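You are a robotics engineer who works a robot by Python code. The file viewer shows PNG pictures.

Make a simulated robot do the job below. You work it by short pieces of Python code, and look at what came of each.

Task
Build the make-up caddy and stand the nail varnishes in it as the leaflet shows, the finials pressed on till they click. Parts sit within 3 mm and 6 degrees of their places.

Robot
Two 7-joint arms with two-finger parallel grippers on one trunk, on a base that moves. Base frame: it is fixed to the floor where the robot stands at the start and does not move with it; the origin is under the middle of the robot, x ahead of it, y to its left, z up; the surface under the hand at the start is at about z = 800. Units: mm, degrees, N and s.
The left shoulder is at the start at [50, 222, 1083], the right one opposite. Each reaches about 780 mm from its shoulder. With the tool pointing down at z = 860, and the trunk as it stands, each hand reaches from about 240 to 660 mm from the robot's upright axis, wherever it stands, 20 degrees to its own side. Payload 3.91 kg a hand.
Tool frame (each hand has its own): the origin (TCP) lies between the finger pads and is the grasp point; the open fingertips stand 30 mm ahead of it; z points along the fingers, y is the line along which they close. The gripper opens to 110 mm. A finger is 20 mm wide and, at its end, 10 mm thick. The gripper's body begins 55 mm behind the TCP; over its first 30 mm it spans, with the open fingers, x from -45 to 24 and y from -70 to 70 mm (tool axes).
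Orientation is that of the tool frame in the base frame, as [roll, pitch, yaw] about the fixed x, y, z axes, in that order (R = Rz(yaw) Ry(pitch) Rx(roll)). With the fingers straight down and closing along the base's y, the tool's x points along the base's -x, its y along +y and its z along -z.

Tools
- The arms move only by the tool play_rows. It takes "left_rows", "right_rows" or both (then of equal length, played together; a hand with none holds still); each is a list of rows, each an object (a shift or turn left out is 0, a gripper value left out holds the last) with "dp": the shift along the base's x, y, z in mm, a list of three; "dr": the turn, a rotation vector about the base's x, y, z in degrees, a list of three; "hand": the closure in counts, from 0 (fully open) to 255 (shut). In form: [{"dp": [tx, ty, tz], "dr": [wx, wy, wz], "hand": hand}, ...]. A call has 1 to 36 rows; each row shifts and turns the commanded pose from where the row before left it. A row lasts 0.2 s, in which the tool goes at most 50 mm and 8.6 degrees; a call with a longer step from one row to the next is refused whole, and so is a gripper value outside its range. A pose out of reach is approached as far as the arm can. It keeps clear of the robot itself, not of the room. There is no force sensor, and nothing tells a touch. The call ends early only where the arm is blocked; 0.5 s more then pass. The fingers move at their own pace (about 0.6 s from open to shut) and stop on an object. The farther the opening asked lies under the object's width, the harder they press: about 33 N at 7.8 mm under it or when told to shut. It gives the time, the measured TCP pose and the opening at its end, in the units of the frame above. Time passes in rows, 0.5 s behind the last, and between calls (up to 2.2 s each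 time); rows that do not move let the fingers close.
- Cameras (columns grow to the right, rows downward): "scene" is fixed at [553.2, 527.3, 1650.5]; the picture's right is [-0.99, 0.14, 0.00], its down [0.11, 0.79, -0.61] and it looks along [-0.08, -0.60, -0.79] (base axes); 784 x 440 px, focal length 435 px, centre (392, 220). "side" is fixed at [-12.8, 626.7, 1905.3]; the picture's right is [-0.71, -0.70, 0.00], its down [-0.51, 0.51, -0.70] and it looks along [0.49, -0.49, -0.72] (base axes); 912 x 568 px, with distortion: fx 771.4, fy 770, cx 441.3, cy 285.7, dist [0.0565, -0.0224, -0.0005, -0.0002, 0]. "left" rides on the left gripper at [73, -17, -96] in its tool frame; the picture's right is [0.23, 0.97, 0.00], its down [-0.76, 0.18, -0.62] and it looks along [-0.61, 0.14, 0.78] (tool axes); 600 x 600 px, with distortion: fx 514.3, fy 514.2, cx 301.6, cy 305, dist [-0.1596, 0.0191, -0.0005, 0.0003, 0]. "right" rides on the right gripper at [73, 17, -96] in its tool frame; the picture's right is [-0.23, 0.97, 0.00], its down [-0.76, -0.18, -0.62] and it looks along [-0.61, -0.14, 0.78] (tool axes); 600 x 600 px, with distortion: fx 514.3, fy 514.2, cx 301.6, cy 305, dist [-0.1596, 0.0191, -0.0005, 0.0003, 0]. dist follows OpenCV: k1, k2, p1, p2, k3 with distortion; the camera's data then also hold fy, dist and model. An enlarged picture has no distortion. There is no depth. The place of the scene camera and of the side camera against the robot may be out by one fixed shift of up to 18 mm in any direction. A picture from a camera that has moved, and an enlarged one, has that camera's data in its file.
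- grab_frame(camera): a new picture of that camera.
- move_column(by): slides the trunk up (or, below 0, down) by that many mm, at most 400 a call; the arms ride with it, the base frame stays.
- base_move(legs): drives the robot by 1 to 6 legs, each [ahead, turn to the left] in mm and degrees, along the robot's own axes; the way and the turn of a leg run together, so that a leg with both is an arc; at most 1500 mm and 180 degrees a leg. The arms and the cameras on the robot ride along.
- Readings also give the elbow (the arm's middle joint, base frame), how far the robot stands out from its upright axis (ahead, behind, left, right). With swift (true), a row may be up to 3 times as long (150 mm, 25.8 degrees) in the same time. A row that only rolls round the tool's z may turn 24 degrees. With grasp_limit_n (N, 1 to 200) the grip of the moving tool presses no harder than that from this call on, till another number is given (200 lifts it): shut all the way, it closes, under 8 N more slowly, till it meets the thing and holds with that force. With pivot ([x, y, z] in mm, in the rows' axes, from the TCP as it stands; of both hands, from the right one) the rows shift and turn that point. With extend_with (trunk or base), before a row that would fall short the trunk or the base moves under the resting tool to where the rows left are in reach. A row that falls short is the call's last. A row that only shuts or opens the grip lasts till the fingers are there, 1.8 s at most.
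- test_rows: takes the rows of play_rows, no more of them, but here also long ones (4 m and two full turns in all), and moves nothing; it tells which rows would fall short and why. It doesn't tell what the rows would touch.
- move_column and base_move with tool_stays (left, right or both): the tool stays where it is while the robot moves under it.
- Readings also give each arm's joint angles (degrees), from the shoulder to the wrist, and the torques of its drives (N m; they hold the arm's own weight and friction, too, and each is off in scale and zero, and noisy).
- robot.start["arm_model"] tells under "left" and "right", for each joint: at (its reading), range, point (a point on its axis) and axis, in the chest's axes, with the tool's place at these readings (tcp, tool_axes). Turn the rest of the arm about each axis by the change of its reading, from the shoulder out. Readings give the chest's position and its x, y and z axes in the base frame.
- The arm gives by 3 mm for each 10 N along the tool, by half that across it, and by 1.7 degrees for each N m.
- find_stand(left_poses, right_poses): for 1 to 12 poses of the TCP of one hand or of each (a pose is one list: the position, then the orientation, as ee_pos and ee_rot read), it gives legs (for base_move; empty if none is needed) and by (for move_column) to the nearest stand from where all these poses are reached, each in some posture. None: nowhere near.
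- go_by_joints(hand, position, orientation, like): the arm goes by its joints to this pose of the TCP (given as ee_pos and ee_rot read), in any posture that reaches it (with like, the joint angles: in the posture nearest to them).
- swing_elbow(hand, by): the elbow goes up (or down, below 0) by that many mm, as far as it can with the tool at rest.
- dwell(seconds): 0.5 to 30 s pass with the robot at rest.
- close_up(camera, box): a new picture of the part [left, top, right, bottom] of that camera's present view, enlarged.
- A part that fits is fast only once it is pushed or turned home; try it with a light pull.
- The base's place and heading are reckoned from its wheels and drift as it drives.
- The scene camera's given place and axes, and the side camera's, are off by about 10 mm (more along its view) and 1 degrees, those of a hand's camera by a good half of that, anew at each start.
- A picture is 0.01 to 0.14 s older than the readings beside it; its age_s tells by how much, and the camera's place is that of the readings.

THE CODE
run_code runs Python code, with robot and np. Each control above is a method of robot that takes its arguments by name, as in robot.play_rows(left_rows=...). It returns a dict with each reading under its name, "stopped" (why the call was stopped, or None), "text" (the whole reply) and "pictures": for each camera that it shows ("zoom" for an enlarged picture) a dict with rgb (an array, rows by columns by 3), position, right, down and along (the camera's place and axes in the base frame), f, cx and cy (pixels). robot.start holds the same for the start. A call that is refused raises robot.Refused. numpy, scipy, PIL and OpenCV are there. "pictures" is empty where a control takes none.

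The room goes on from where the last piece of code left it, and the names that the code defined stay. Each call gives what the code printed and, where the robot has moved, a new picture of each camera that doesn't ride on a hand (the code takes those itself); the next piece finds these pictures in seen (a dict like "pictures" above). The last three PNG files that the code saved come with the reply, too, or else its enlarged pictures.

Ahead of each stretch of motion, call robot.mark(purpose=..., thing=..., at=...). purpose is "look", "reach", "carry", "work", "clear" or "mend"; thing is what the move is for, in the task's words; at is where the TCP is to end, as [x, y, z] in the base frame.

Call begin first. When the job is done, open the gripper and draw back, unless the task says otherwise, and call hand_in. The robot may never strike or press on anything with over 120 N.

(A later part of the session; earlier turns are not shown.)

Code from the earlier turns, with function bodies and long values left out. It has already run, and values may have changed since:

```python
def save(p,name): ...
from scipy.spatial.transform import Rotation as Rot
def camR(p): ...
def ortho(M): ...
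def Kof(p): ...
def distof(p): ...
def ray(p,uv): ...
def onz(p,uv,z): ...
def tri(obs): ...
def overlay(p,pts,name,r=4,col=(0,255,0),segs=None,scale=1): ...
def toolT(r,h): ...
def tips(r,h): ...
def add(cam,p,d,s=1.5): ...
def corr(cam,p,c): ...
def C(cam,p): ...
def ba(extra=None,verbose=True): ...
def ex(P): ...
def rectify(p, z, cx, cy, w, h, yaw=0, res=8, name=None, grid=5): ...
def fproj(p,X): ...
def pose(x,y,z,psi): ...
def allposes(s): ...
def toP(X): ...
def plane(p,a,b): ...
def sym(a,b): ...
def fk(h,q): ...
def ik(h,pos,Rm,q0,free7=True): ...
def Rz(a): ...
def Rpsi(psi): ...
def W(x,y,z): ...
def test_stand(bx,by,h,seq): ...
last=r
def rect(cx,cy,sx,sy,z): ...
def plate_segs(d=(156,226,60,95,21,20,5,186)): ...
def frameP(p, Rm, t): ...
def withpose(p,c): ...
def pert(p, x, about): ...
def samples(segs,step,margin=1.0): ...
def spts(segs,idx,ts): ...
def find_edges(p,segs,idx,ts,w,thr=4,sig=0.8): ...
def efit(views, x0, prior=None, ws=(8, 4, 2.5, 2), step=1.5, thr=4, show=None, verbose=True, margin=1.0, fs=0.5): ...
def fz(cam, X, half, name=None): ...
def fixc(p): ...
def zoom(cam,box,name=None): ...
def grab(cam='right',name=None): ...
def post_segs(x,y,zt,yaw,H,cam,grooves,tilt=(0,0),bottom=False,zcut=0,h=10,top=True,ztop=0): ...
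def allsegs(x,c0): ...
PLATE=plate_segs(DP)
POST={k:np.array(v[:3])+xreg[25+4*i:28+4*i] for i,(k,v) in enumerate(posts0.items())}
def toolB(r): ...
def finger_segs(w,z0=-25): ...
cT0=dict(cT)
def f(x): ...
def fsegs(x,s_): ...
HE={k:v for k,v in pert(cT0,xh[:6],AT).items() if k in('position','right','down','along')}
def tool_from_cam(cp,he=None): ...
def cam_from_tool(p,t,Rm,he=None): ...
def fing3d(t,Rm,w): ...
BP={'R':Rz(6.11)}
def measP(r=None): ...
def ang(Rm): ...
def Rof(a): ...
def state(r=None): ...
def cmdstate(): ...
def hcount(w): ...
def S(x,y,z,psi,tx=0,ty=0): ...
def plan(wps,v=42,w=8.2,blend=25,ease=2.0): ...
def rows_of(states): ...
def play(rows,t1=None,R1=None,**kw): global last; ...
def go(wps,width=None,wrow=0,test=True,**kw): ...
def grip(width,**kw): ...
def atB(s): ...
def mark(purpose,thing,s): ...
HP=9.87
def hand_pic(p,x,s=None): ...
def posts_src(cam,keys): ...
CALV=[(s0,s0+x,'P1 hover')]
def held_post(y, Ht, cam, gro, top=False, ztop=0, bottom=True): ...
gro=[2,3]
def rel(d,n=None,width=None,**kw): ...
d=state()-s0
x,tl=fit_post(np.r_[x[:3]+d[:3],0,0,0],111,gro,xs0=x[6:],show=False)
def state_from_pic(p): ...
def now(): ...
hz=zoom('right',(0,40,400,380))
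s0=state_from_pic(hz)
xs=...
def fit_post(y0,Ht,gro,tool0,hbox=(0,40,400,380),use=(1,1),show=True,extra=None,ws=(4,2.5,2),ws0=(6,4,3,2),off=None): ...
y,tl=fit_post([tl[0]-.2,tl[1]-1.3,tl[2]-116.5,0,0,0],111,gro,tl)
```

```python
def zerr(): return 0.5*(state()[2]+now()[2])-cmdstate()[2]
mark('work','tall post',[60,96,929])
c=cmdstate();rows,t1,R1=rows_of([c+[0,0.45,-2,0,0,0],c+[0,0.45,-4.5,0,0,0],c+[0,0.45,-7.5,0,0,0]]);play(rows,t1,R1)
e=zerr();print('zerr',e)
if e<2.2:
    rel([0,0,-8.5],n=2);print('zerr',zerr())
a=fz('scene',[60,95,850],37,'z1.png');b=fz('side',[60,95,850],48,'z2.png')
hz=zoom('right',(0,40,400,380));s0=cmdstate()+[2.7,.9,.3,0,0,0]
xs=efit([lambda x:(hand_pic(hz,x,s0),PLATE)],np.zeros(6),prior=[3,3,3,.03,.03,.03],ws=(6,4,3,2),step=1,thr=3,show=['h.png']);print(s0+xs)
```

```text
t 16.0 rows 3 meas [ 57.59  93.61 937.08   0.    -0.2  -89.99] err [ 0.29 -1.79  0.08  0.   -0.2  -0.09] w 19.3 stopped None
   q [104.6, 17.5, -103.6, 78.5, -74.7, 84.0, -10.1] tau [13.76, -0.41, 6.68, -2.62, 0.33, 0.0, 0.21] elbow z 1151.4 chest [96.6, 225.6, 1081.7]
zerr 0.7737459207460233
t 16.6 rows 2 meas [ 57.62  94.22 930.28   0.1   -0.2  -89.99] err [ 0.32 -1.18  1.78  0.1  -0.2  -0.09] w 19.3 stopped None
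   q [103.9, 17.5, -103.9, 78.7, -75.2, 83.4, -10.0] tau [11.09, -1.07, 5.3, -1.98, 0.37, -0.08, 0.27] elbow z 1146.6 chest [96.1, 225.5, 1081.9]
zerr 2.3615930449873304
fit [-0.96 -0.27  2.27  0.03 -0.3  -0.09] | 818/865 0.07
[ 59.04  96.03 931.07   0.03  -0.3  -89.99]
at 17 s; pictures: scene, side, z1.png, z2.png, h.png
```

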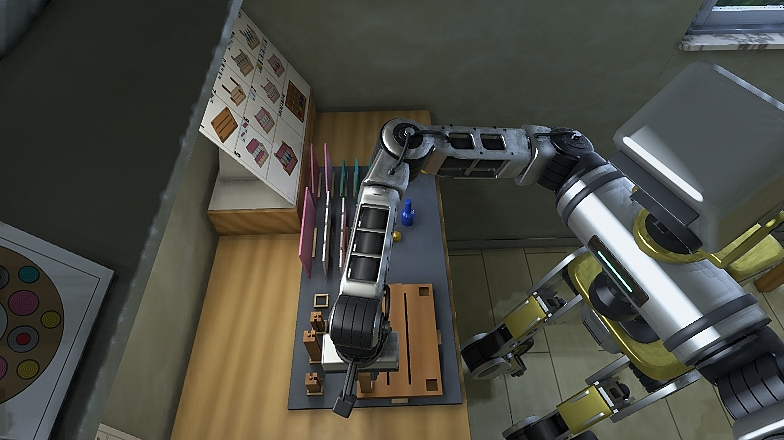

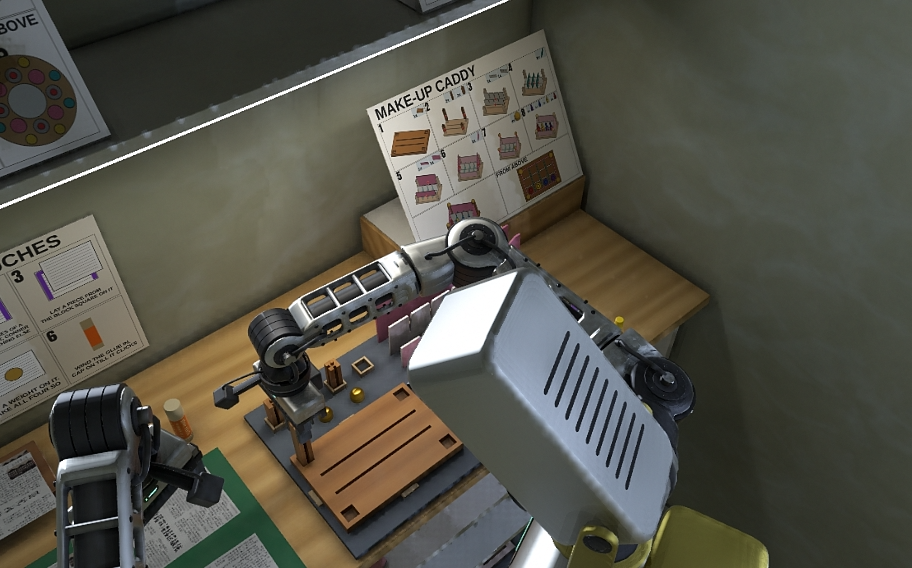

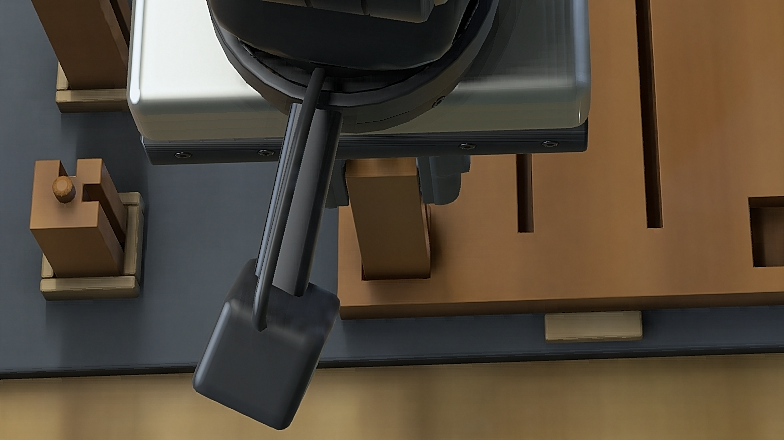

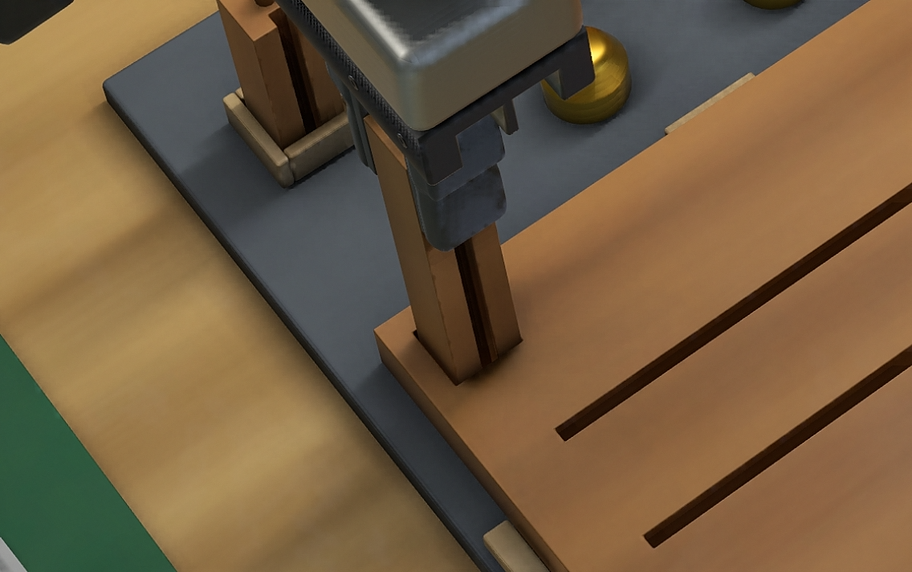

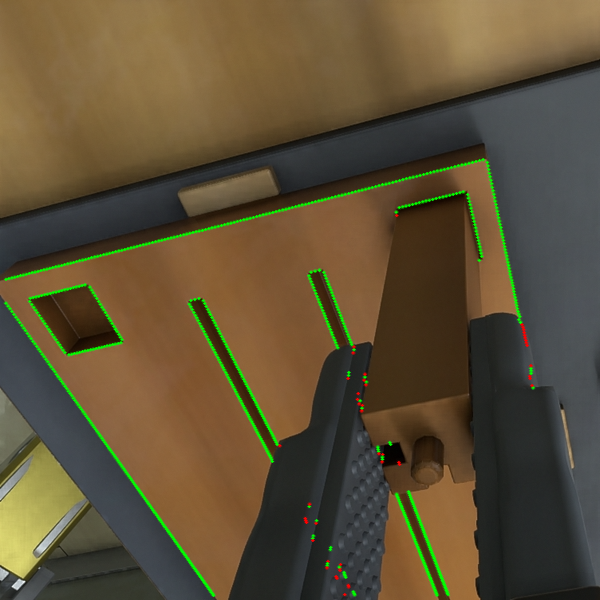

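```python
OFF=np.array([2.2,0.7,0.3,0,0,0])   # true minus commanded
mark('clear','tall post',[60,96,975])
grip(38)
p=POST['P4'];c=cmdstate()
mark('reach','short post',[p[0],p[1],879])
go([S(c[0],c[1],978,-90),S(p[0]-1.5,p[1]-0.7,978,-90),S(p[0]-1.5,p[1]-0.7,918,-90)],blend=15)
def fit_tool(segfn,box,guess=None,ws=(8,5,3,2),show='h.png',rot=0.03,thr=2.5):
    s0=cmdstate()+OFF if guess is None else np.array(guess,float);hz=zoom('right',box);cp=hand_pic(hz,np.zeros(6),s0)['position'];sg=segfn(cp)
    xs=efit([lambda x:(hand_pic(hz,x,s0),sg)],np.zeros(6),prior=[3,3,1,rot,rot,rot],ws=ws,step=1,thr=thr,show=[show])
    tl=s0+xs;print('tool',tl,'tool-cmd',tl-cmdstate());CALV.append((cmdstate(),tl,''));return tl
tl=fit_tool(lambda cp:np.concatenate([posts_src(cp,['P4']),PLATE[:8]]),(0,40,400,400),guess=np.r_[(state()+now())[:3]/2+[0.5,1.3,0],cmdstate()[3:]])
```

```text
t 17.3 rows 1 meas [ 56.88  93.64 928.18  -0.     0.2  -89.99] err [-0.42 -1.76 -0.32 -0.    0.2  -0.09] w 38.3 stopped None
   q [103.5, 17.5, -104.0, 78.4, -75.1, 83.2, -10.2] tau [13.32, -0.63, 7.12, -3.33, -0.05, -0.02, 0.17] elbow z 1143.2 chest [96.6, 225.6, 1081.6]
t 19.1 rows 7 meas [151.61  87.18 915.98  -0.     0.2  -89.99] err [-1.77 -2.13 -2.02 -0.    0.2   0.01] w 38.3 stopped None
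   q [98.6, 10.3, -104.8, 48.9, -74.8, 85.8, -31.8] tau [15.69, -0.52, 5.61, -2.57, -0.15, -0.11, 0.25] elbow z 1121.4 chest [96.5, 225.6, 1081.7]
fit [ 1.41  0.33  0.54  0.01  0.03 -0.02] | 389/414 0.10
tool [154.17  89.45 916.51   0.01   0.03 -90.02] tool-cmd [ 0.79  0.14 -1.49  0.01  0.03 -0.02]
at 19 s; pictures: scene, side, h.png
```

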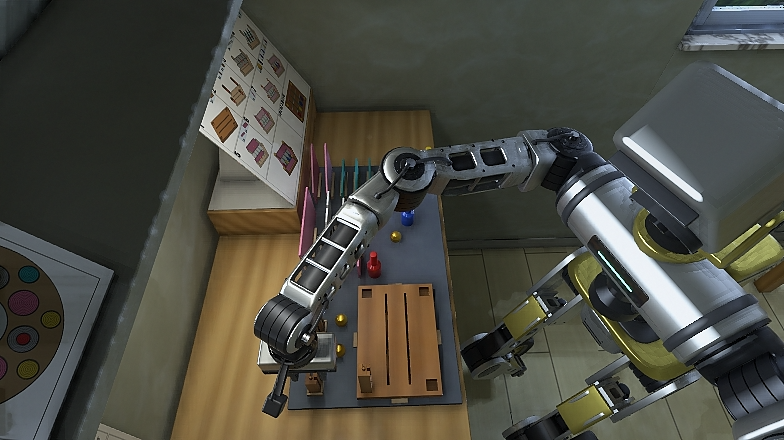

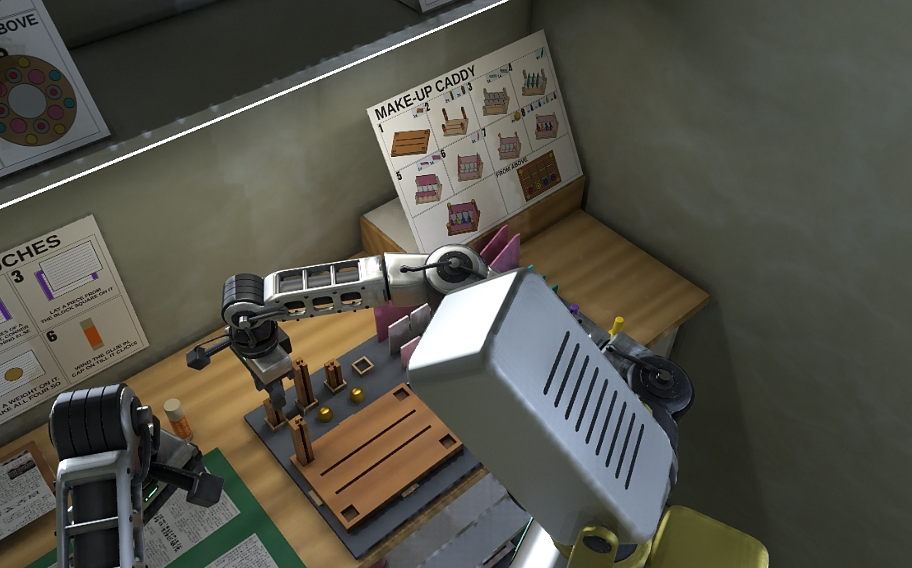

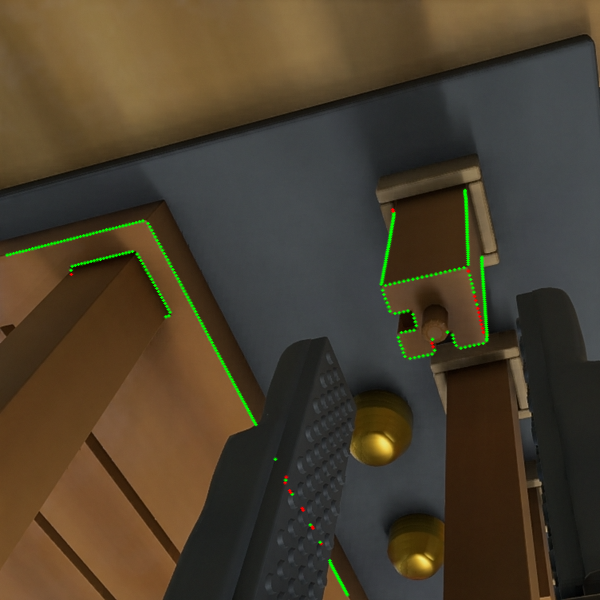

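```python
rel(np.r_[p[:2],881]-tl[:3],v=25)
grip(0)
tl=fit_tool(lambda cp:PLATE[:8],(0,40,400,400),guess=np.r_[p[:2],881,0,0,-90],ws=(6,4,3,2))
GO=tl[2]-810
c=cmdstate();mark('carry','short post',[-60,95,814+GO])
go([S(c[0],c[1],950,-90),S(120,95,1022,-70),S(0,95,1022,-25),S(-62,94.3,960,0),S(-62,94.3,825+4.5+GO,0)],blend=30)
g=np.r_[(state()+now())[:3]/2+[0.5,1.,0],cmdstate()[3:]]
y,tl=fit_post([g[0],g[1],g[2]-GO,0,0,0],61,[0,3],g,hbox=(100,60,560,460))
```

```text
t 20.1 rows 3 meas [153.4   88.28 880.68  -0.     0.1  -89.99] err [-0.69 -1.59 -1.81 -0.    0.1   0.01] w 38.3 stopped None
   q [95.1, 9.9, -105.7, 48.2, -76.2, 82.5, -32.1] tau [14.91, -0.11, 5.39, -2.62, -0.17, -0.11, 0.25] elbow z 1104.5 chest [96.5, 225.6, 1081.7]
t 20.7 rows 1 meas [153.42  88.08 880.48  -0.     0.1  -89.99] err [-0.67 -1.79 -2.01 -0.    0.1   0.01] w 19.2 stopped None
   q [95.1, 10.0, -105.7, 48.2, -76.2, 82.5, -32.0] tau [15.74, -0.84, 5.34, -2.51, -0.1, -0.05, 0.17] elbow z 1102.7 chest [96.5, 225.6, 1081.7]
fit [ 0.42 -0.14 -0.66  0.01 -0.    0.04] | 153/154 0.08
tool [155.31  89.88 880.34   0.01  -0.   -89.96] tool-cmd [ 1.22  0.   -2.14  0.01 -0.    0.04]
t 24.1 rows 15 meas [-62.46  92.33 897.78   0.    -0.2    0.11] err [-0.46 -1.97 -2.06  0.   -0.2   0.11] w 19.1 stopped None
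   q [99.8, 18.4, -99.9, 103.6, -82.7, 81.4, -74.8] tau [11.99, -0.05, 7.51, -2.05, -0.03, -0.09, 0.22] elbow z 1128.0 chest [96.5, 225.6, 1081.5]
fit [-0.84 -0.2   0.06 -0.3  -0.01 -0.32] | 428/512 0.15
fit [-62.47  93.29 827.42   0.28   1.12  -0.77  -0.91  -0.3    0.05  -0.19  -0.03  -0.21] | 604/674 0.13 44/65 0.54 82/84 0.12
post [-62.47  93.29 827.42   0.28   1.12  -0.77] tool [-62.13  93.62 898.09  -0.19  -0.03  -0.21] tool-cmd [-0.13 -0.68 -1.76 -0.19 -0.03 -0.21]
at 24 s; pictures: scene, side, h.png, z1.png, z2.png
```

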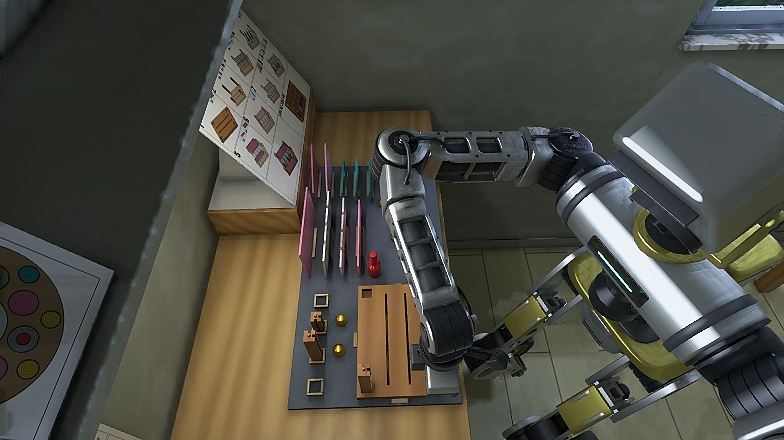

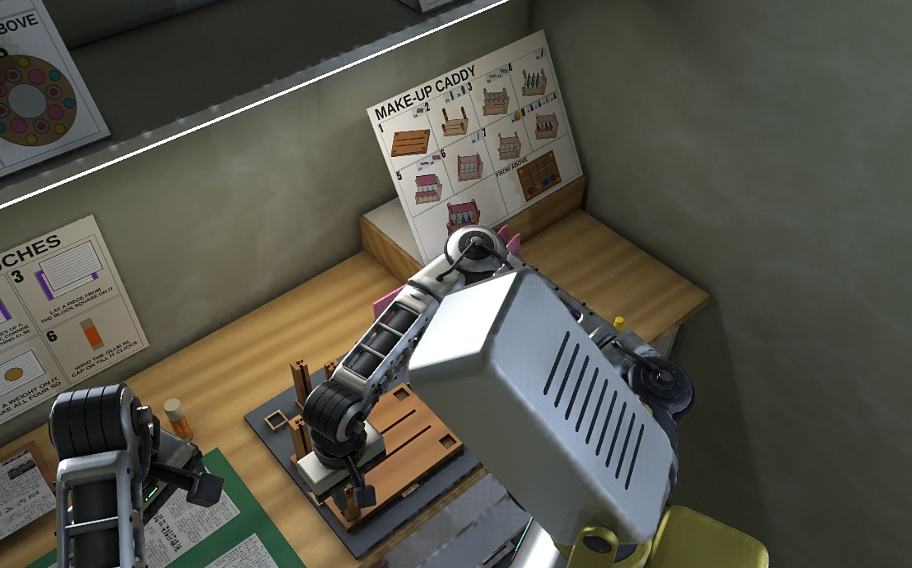

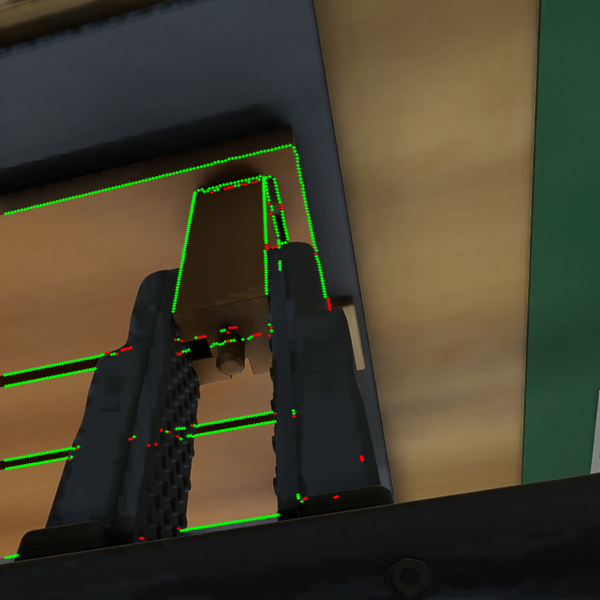

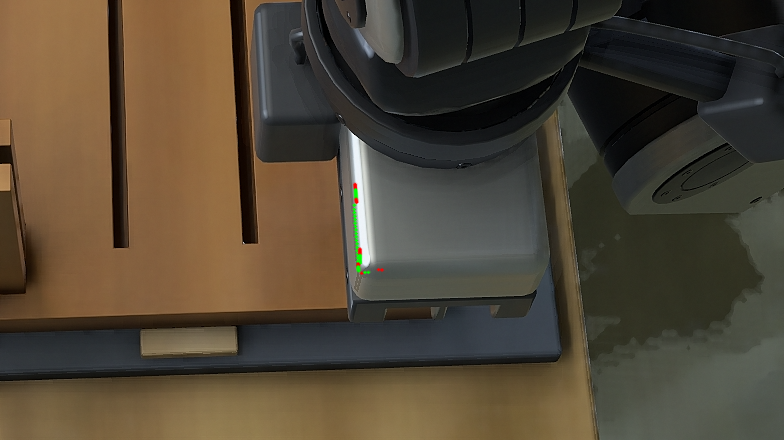

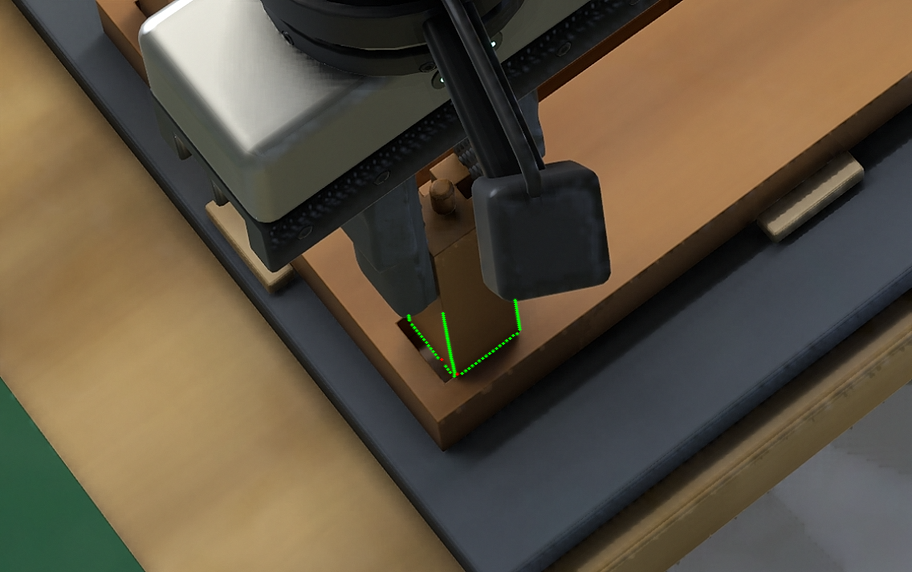

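```python
def box(lo,hi,t=np.zeros(3),Rm=np.eye(3)):
    lo,hi=np.array(lo,float),np.array(hi,float);return (np.array(t)+Rm@(lo+hi)/2,Rm,np.abs(hi-lo)/2)
def hidden(cam,pts,boxes):
    h=np.zeros(len(pts),bool)
    for c,Rm,hs in boxes:
        o=Rm.T@(np.array(cam)-c);d=(pts-c)@Rm-o;d=np.where(np.abs(d)<1e-9,1e-9,d)
        t1=(-hs-o)/d;t2=(hs-o)/d;tn=np.minimum(t1,t2).max(1);tf=np.maximum(t1,t2).min(1)
        h|=(tn<tf)&(tn<1)&(tf>0)
    return h
def grip_boxes(s,w,hand=False):
    t,Rm=np.array(s[:3]),Rof(s[3:]);B=[]
    for g in(1,-1):
        B+=[box([-11.5,g*(w/2-0.5),8],[11.5,g*(w/2+11.5),31.5],t,Rm),box([-12,g*(w/2-0.5),-45],[12,g*(w/2+16.5),12],t,Rm),box([-15,g*(w/2),-56],[15,g*(w/2+22),-38],t,Rm)]
    B.append(box([-26,-64,-115],[25,64,-54],t,Rm))
    if not hand: B+=[box([-48,-25,-125],[-20,25,-68],t,Rm),box([-46,-46,-260],[46,46,-110],t,Rm),box([62,-3,-132],[112,46,-80],t,Rm),box([20,-5,-160],[90,32,-110],t,Rm)]
    return B
def vis(p,boxes):
    q=dict(p);cam=np.array(p['position']);q['mask']=lambda m,X:~hidden(cam,X,boxes);return q
def Rpart(y): return Rot.from_rotvec([y[3],y[4],0],degrees=True).as_matrix()@Rz(y[5])
def place(sg,y): return np.array(sg)@Rpart(y).T+np.array(y[:3])
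def pboxes(bs,y,grow): return [box(np.array(lo)-grow,np.array(hi)+grow,np.array(y[:3]),Rpart(y)) for lo,hi in bs]
def post_model(Ht,gro):
    h=HP;g=2.5;pts=[]
    for k in range(4):
        e=[[h,-h]]
        if k in gro: e+=[[h,-g],[h-5,-g],[h-5,g],[h,g]]
        pts+=[Rz(90*k)@np.r_[v,0] for v in e]
    up=np.array([0,0,Ht]);sg=[]
    for i,a_ in enumerate(pts):
        b_=pts[(i+1)%len(pts)];sg.append((a_+up,b_+up))
        if np.abs(a_[:2]).max()>h-.1 and np.abs(b_[:2]).max()>h-.1: sg.append((a_,b_))
        if np.abs(a_[:2]).min()>h-.1: sg.append((a_,a_+up))
    return dict(sg=np.array(sg),bx=[([-h,-h,0],[h,h,Ht])])
PLACED={'BL':(post_model(111,[2,3]),np.array([60,95,814,0,0,0.]))}
def static_boxes(grow=0.6): return [b_ for m,y_ in PLACED.values() for b_ in pboxes(m['bx'],y_,grow)]
def fit_held(model,y0,tool0,hbox=(60,40,520,480),fixed=(('scene',None,37),('side',None,48)),show=True,ws=(5,3,2),ws0=(8,5,3,2),prior=(3,3,1,.3,.3,.3),extra=None,shift=True,step=1,hbox2=None,thr=2):
    s0=np.array(tool0,float);w=last['right_width'];hz=zoom('right',hbox);y0=np.array(y0,float)
    base=PLATE if extra is None else np.concatenate([PLATE,extra])
    def ref(x,yy): return vis(hand_pic(hz,x,s0),grip_boxes(s0+x,w,True)+pboxes(model['bx'],yy,1.0)+static_boxes()),base
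    xs=efit([lambda x:ref(x,y0+np.r_[x[:3],0,0,0])],np.zeros(6),prior=[3,3,3,.03,.03,.03],ws=ws0,step=step,thr=3)
    if shift: y0[:3]+=xs[:3]
    def occ(x,hand): return grip_boxes(s0+x[6:],w,hand)+pboxes(model['bx'],x[:6],-0.12)+static_boxes()+[box([-78,-113,810],[78,113,824.9])]
    vw=[lambda x:(vis(hand_pic(hz,x[6:],s0),occ(x,True)),place(model['sg'],x[:6]))];names=['h.png']
    for i,(cam,X,half) in enumerate(fixed):
        a=fz(cam,y0[:3]+([0,0,20] if X is None else X),half);vw.append(lambda x,a=a:(vis(a,occ(x,False)),place(model['sg'],x[:6])));names.append('z%d.png'%(i+1))
    vw.append(lambda x:ref(x[6:],x[:6]))
    x=efit(vw,np.r_[y0,xs],prior=list(prior)+[3,3,3,.05,.05,.05],ws=ws,step=step,thr=thr,show=names if show else None)
    tl=s0+x[6:];loc=Rof(tl[3:]).T@(x[:3]-tl[:3])
    print('part',x[:6],'tool',tl,'tool-cmd',tl-cmdstate(),'in tool',loc);CALV.append((cmdstate(),tl,'held'))
    return x[:6],tl
M=post_model(61,[0,3])
y,tl=fit_held(M,[g[0]-0.1,g[1]-.3,g[2]-GO,0,0,0],g,hbox=(0,60,450,480),fixed=(('side',None,48),))
```

```text
fit [-1.02 -0.59 -0.11  0.01 -0.12 -0.04] | 658/660 0.06
fit [-61.88  93.07 826.09   0.1   -0.09  -0.54  -1.02  -0.59  -0.12   0.01  -0.13  -0.04] | 137/145 0.15 0/0 -1.00 658/660 0.06
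part [-61.88  93.07 826.09   0.1   -0.09  -0.54] tool [-62.25  93.33 897.91   0.01  -0.13  -0.04] tool-cmd [-0.25 -0.97 -1.93  0.01 -0.13 -0.04] in tool [-0.2  -0.28 71.82]
at 24 s; pictures: h.png, z1.png
```

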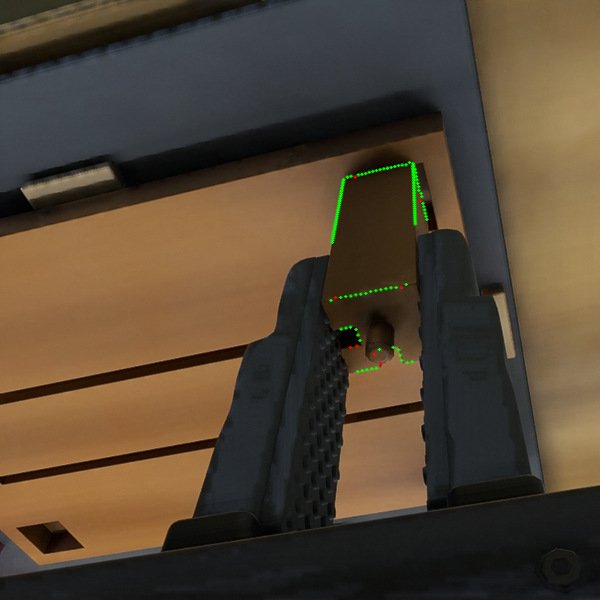

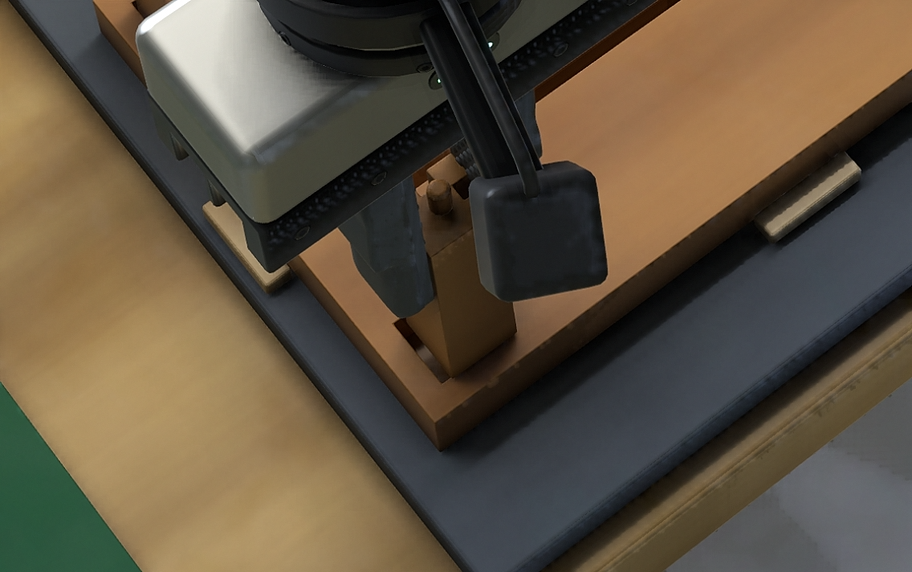

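```python
def box_segs(b):
    c,Rm,hs=b;sg=[]
    for ax in range(3):
        for i in(1,-1):
            for j in(1,-1):
                v=np.zeros(3);v[(ax+1)%3]=i;v[(ax+2)%3]=j;e=np.zeros(3);e[ax]=1
                sg.append((c+Rm@((v-e)*hs),c+Rm@((v+e)*hs)))
    return sg
def grip_boxes(s,w,hand=False):
    t,Rm=np.array(s[:3]),Rof(s[3:]);B=[]
    for g in(1,-1):
        B+=[box([-11,g*(w/2-0.5),8],[11,g*(w/2+11),31],t,Rm),box([-11.5,g*(w/2-0.5),-45],[11.5,g*(w/2+16),12],t,Rm),box([-14,g*(w/2),-56],[14,g*(w/2+20),-40],t,Rm)]
    B.append(box([-25,-61,-105],[25,61,-54],t,Rm))
    if not hand: B+=[box([-48,-25,-125],[-20,25,-68],t,Rm),box([-36,-36,-240],[36,36,-105],t,Rm),box([68,7,-120],[103,42,-88],t,Rm),box([20,5,-150],[80,28,-115],t,Rm)]
    return B
b=fz('side',[-62,93,920],70);overlay(b,None,'z2.png',segs=[s_ for B in grip_boxes(tl,19.2) for s_ in box_segs(B)])
y,tl=fit_held(M,[tl[0]+.2,tl[1]-.2,tl[2]-70.5,0,0,0],tl,hbox=(0,60,450,480),fixed=(('side',None,48),))
```

```text
fit [ 0.    0.01 -0.01 -0.   -0.   -0.  ] | 670/671 0.06
fit [-61.89  93.06 826.18   0.07  -0.12  -0.63   0.     0.01   0.01  -0.     0.01  -0.  ] | 143/152 0.15 40/47 0.20 670/671 0.06
part [-61.89  93.06 826.18   0.07  -0.12  -0.63] tool [-62.24  93.34 897.93   0.01  -0.12  -0.04] tool-cmd [-0.24 -0.96 -1.91  0.01 -0.12 -0.04] in tool [-0.2  -0.29 71.75]
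at 24 s; pictures: z2.png, h.png, z1.png
```

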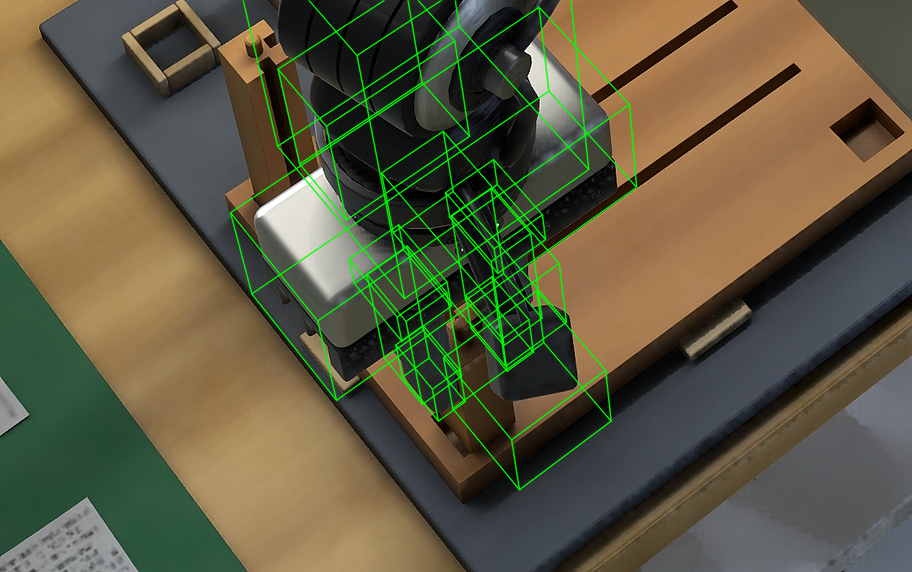

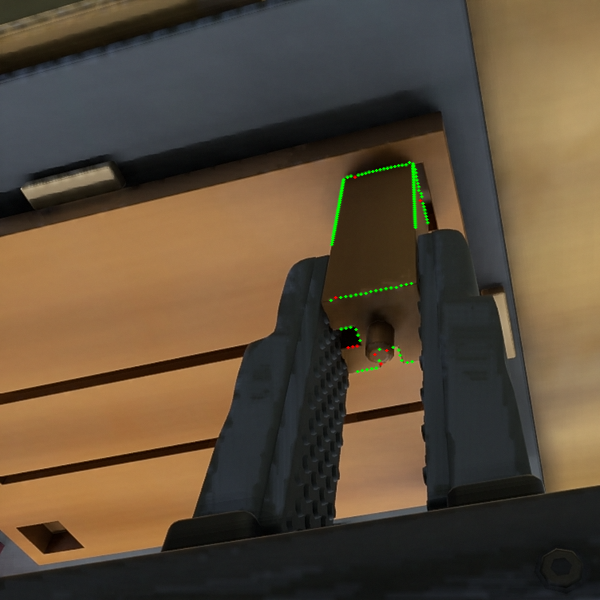

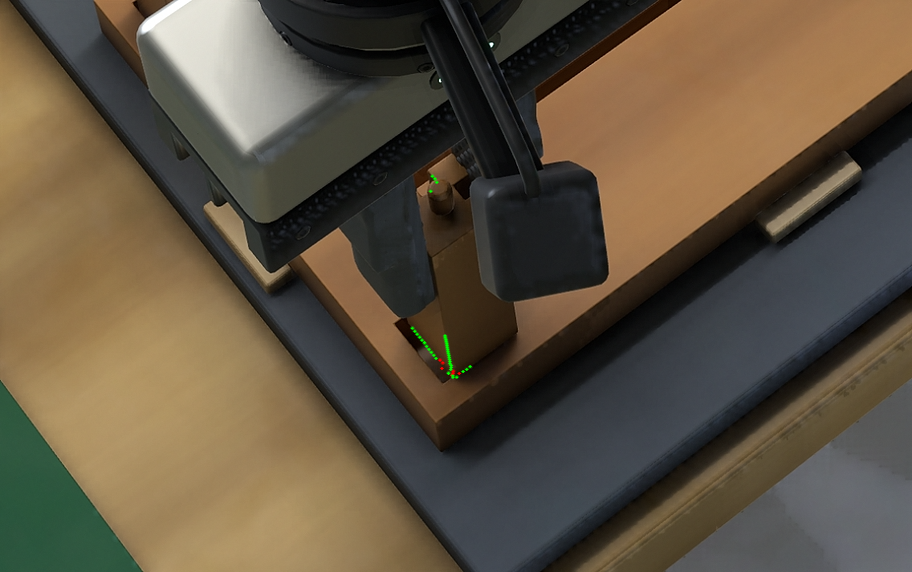

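```python
def grip_boxes(s,w,hand=False):
    t,Rm=np.array(s[:3]),Rof(s[3:]);B=[]
    for g in(1,-1):
        B+=[box([-11,g*(w/2-0.5),8],[11,g*(w/2+11),31],t,Rm),box([-11.5,g*(w/2-0.5),-45],[11.5,g*(w/2+16),12],t,Rm),box([-14,g*(w/2),-56],[14,g*(w/2+20),-40],t,Rm)]
    B.append(box([-25,-60,-100],[22,60,-54],t,Rm))
    if not hand:
        Rc=ortho(camR(HE)).T
        B+=[box([-48,-25,-125],[-20,25,-68],t,Rm),box([-36,-36,-240],[36,36,-100],t,Rm),box([-14,-14,-26],[14,14,0],t+Rm@np.array([73,19,-96]),Rm@Rc),box([20,5,-150],[80,28,-115],t,Rm)]
    return B
y,tl=fit_held(M,[tl[0]+.2,tl[1]-.2,tl[2]-70.5,0,0,0],tl,hbox=(170,130,400,360),fixed=(('side',None,40),),step=0.5)
```

```text
fit [ 0.09 -0.35  0.02  0.01 -0.   -0.06] | 250/275 0.16
fit [-61.76  92.86 825.84  -0.37  -0.2   -0.78   0.09   0.26  -1.01  -0.48  -0.33  -0.25] | 257/274 0.14 129/135 0.11 263/274 0.28
part [-61.76  92.86 825.84  -0.37  -0.2   -0.78] tool [-62.15  93.6  896.92  -0.46  -0.45  -0.29] tool-cmd [-0.15 -0.7  -2.92 -0.46 -0.45 -0.29] in tool [ 0.17 -0.17 71.08]
at 24 s; pictures: h.png, z1.png
```

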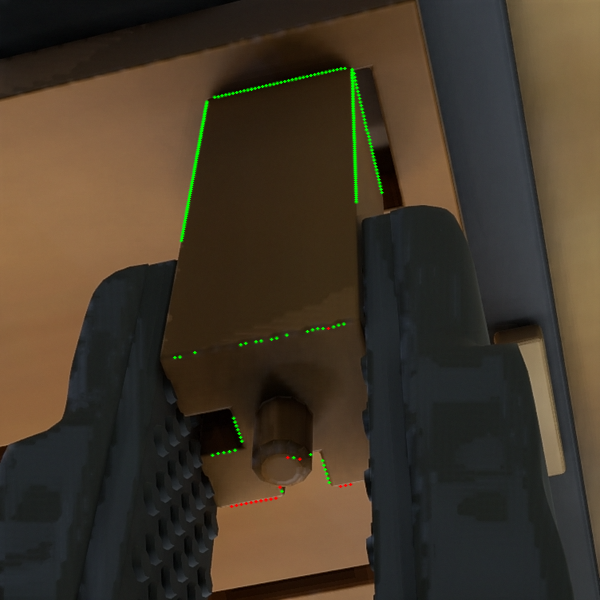

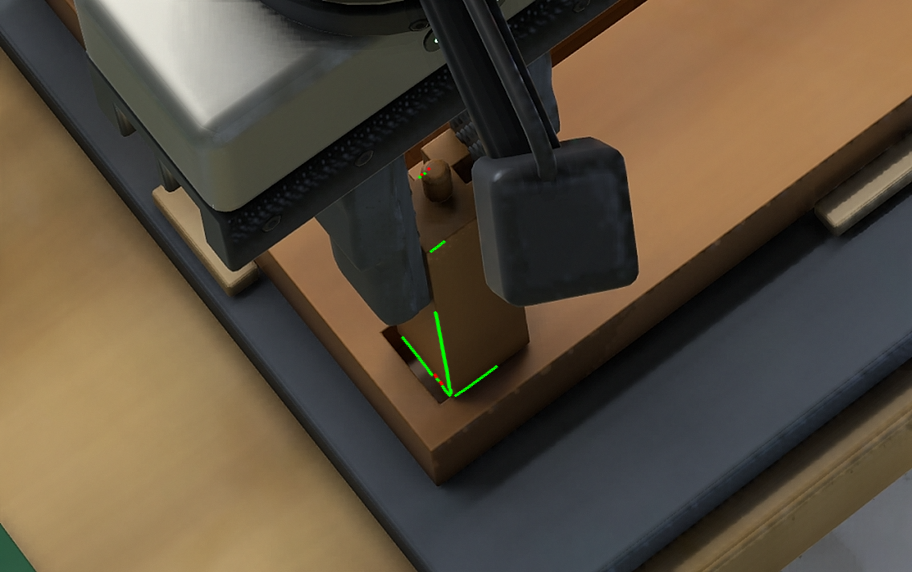

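```python
def insert(d,z1,ztot,lim=2.3,extra_rows=1):
    # d: lateral correction (6-vector), z1: first descent, ztot: whole descent
    e0=zerr();c=cmdstate()+np.r_[d,np.zeros(6-len(d))];dz=lambda z:c-[0,0,z,0,0,0]
    n=max(2,int(np.ceil(z1/3)))
    rows,t1,R1=rows_of([c]*(1+extra_rows)+[dz(z1*(i+1)/n) for i in range(n)]);play(rows,t1,R1)
    e=zerr()-e0;print('held back by',round(e,2))
    if e<lim and ztot>z1:
        rel([0,0,-(ztot-z1)],n=max(2,int(np.ceil((ztot-z1)/8))));e2=zerr()-e0;print('held back by',round(e2,2));return True
    return e<lim
mark('work','short post',[-60,95,885])
ok=insert([1.9,1.95,0,0,0,0.2],6,14)
tl=fit_tool(lambda cp:PLATE,(0,60,450,480),guess=[-60.3,95.3,885.5,0,0,0],ws=(6,4,3,2));b=fz('side',[-60,95,845],40,'z1.png')
```

```text
t 25.2 rows 4 meas [-60.69  95.54 896.18   0.    -0.2    0.31] err [-0.59 -0.71  2.34  0.   -0.2   0.11] w 19.1 stopped None
   q [99.4, 18.0, -100.0, 102.6, -82.9, 81.4, -75.7] tau [9.76, -0.51, 5.47, -1.87, -0.34, -0.42, 0.19] elbow z 1125.9 chest [96.1, 225.4, 1081.6]
held back by 4.22
fit [-1.03 -0.03  1.02  0.31 -0.83  0.2 ] | 142/194 0.35
tool [-61.33  95.27 886.52   0.31  -0.83   0.2 ] tool-cmd [-1.23 -0.98 -7.33  0.31 -0.83 -0.  ]
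at 25 s; pictures: scene, side, h.png, z1.png
```

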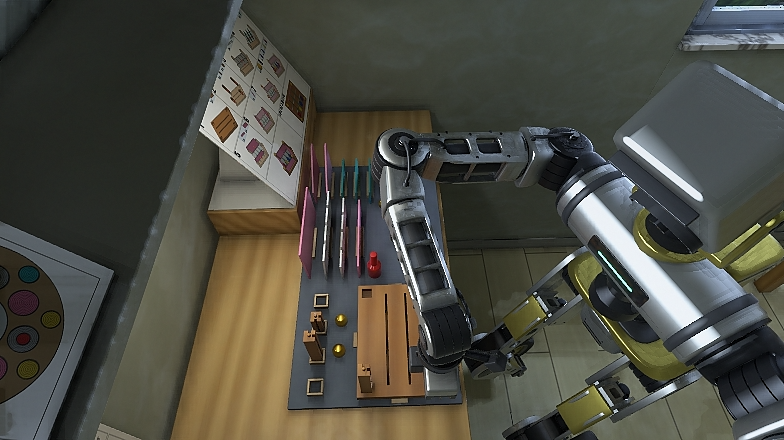

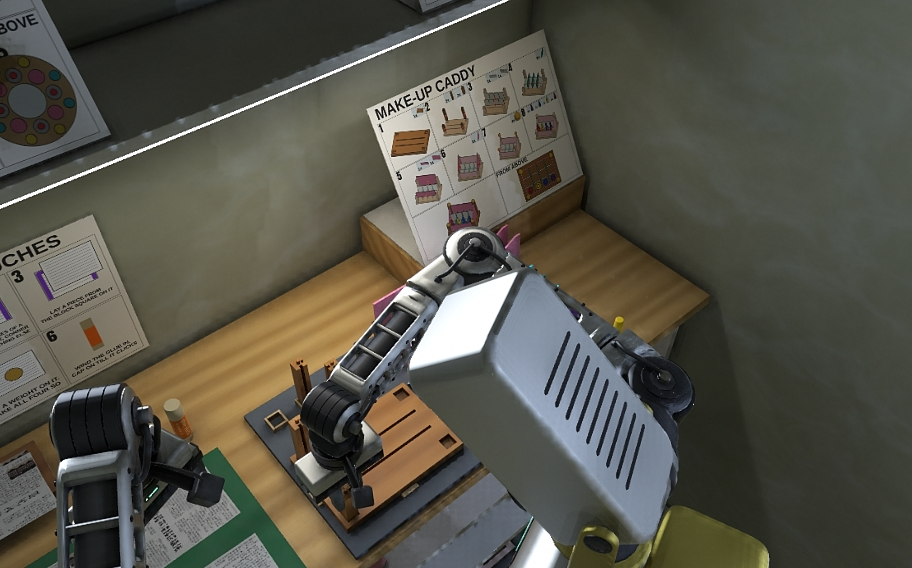

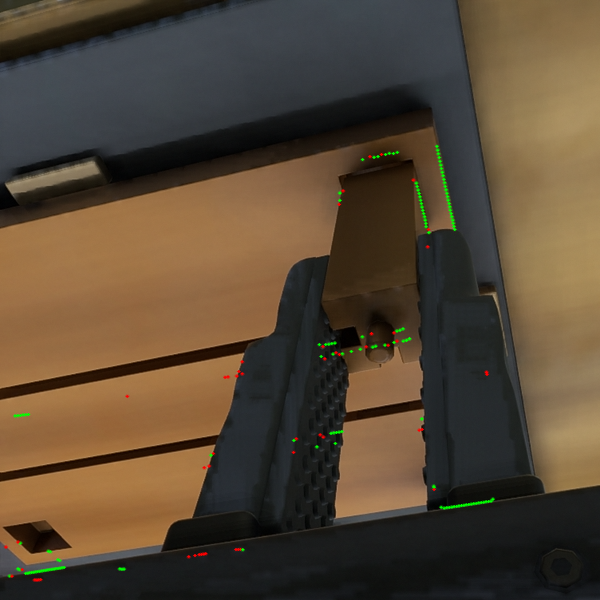

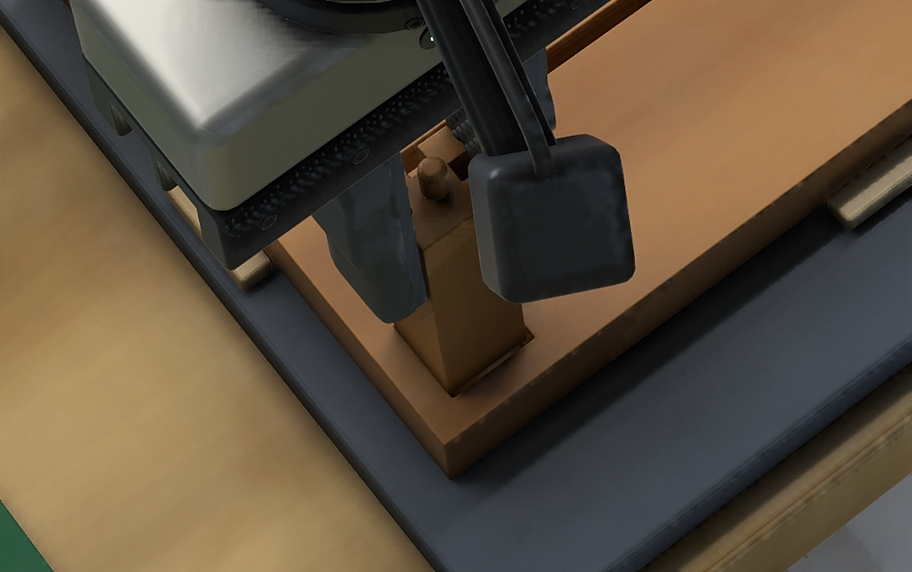

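```python
y,tl=fit_held(M,[-59.7,95.5,825,0,0,0],[-60,95.8,896.3,0,-.1,0.2],hbox=(0,60,450,480),fixed=(('side',None,40),),step=0.7)
hb=zoom('right',[220,130,350,260],'z2.png')
```

```text
fit [ 0.11  0.25 -0.08 -0.04 -0.02  0.11] | 1052/1052 0.06
fit [-59.61  95.67 824.42  -0.04  -0.04  -0.39   0.09   0.24  -0.08  -0.04  -0.02   0.12] | 150/163 0.14 57/68 0.28 1027/1027 0.06
part [-59.61  95.67 824.42  -0.04  -0.04  -0.39] tool [-59.91  96.04 896.22  -0.04  -0.12   0.32] tool-cmd [ 0.19 -0.21  2.37 -0.04 -0.12  0.12] in tool [-0.14 -0.33 71.8 ]
at 25 s; pictures: h.png, z1.png, z2.png
```

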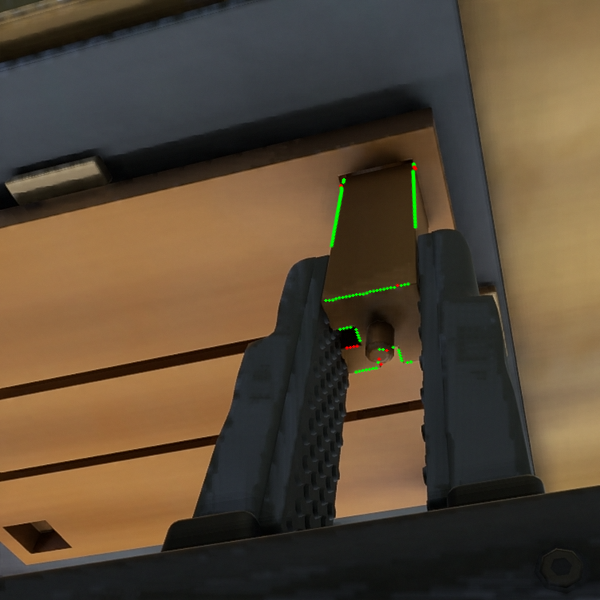

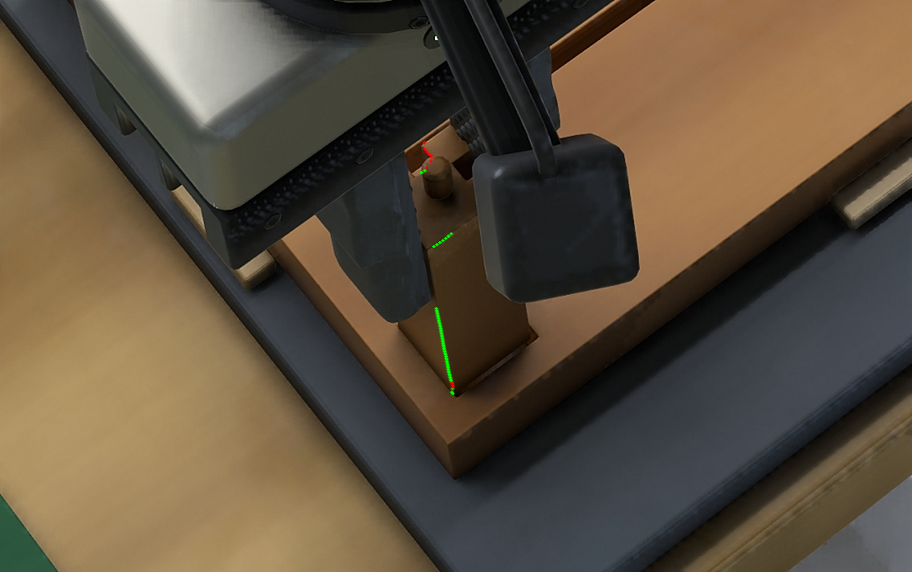

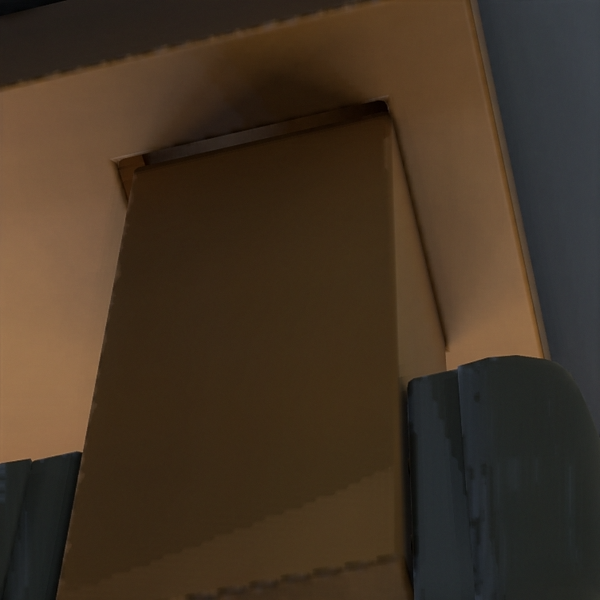

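```python
mark('work','short post',[-60,95,885])
c=cmdstate();rows,t1,R1=rows_of([c+[-0.7,-0.9,2.5,0,0,0],c+[-0.7,-0.9,2.5,0,0,0],c+[-0.6,-0.7,0,0,0,0]]);play(rows,t1,R1)
e=zerr();print(e)
if e<0:
    rel([0,0,-8],n=2);print(zerr())
g=np.r_[-60.3,95.3,(state()+now())[2]/2,0,-.1,0.2]
tl=fit_tool(lambda cp:PLATE,(0,60,450,480),guess=g,ws=(6,4,3,2));b=fz('side',[-60,95,845],40,'z1.png')
```

```text
t 26.3 rows 3 meas [-60.57  94.44 893.48   0.1   -0.2    0.31] err [ 0.13 -1.11 -0.36  0.1  -0.2   0.11] w 19.1 stopped None
   q [99.2, 18.1, -100.2, 102.8, -83.2, 81.1, -75.6] tau [11.48, 0.13, 6.92, -2.5, -0.2, -0.15, 0.27] elbow z 1125.7 chest [96.5, 225.6, 1081.5]
-0.40711231021498406
t 26.9 rows 2 meas [-60.87  95.32 886.28   0.1   -0.1    0.31] err [-0.17 -0.23  0.44  0.1  -0.1   0.11] w 19.1 stopped None
   q [98.4, 18.0, -100.7, 102.8, -84.0, 80.5, -75.5] tau [11.59, -1.33, 6.95, -2.43, -0.03, -0.01, 0.14] elbow z 1117.1 chest [96.4, 225.6, 1081.5]
0.6153554992164345
fit [ 0.3   0.28 -0.37 -0.01  0.03  0.07] | 669/724 0.08
tool [-60.    95.58 886.09  -0.01  -0.07   0.27] tool-cmd [ 0.7   0.03  0.25 -0.01 -0.07  0.07]
at 27 s; pictures: scene, side, h.png, z1.png
```

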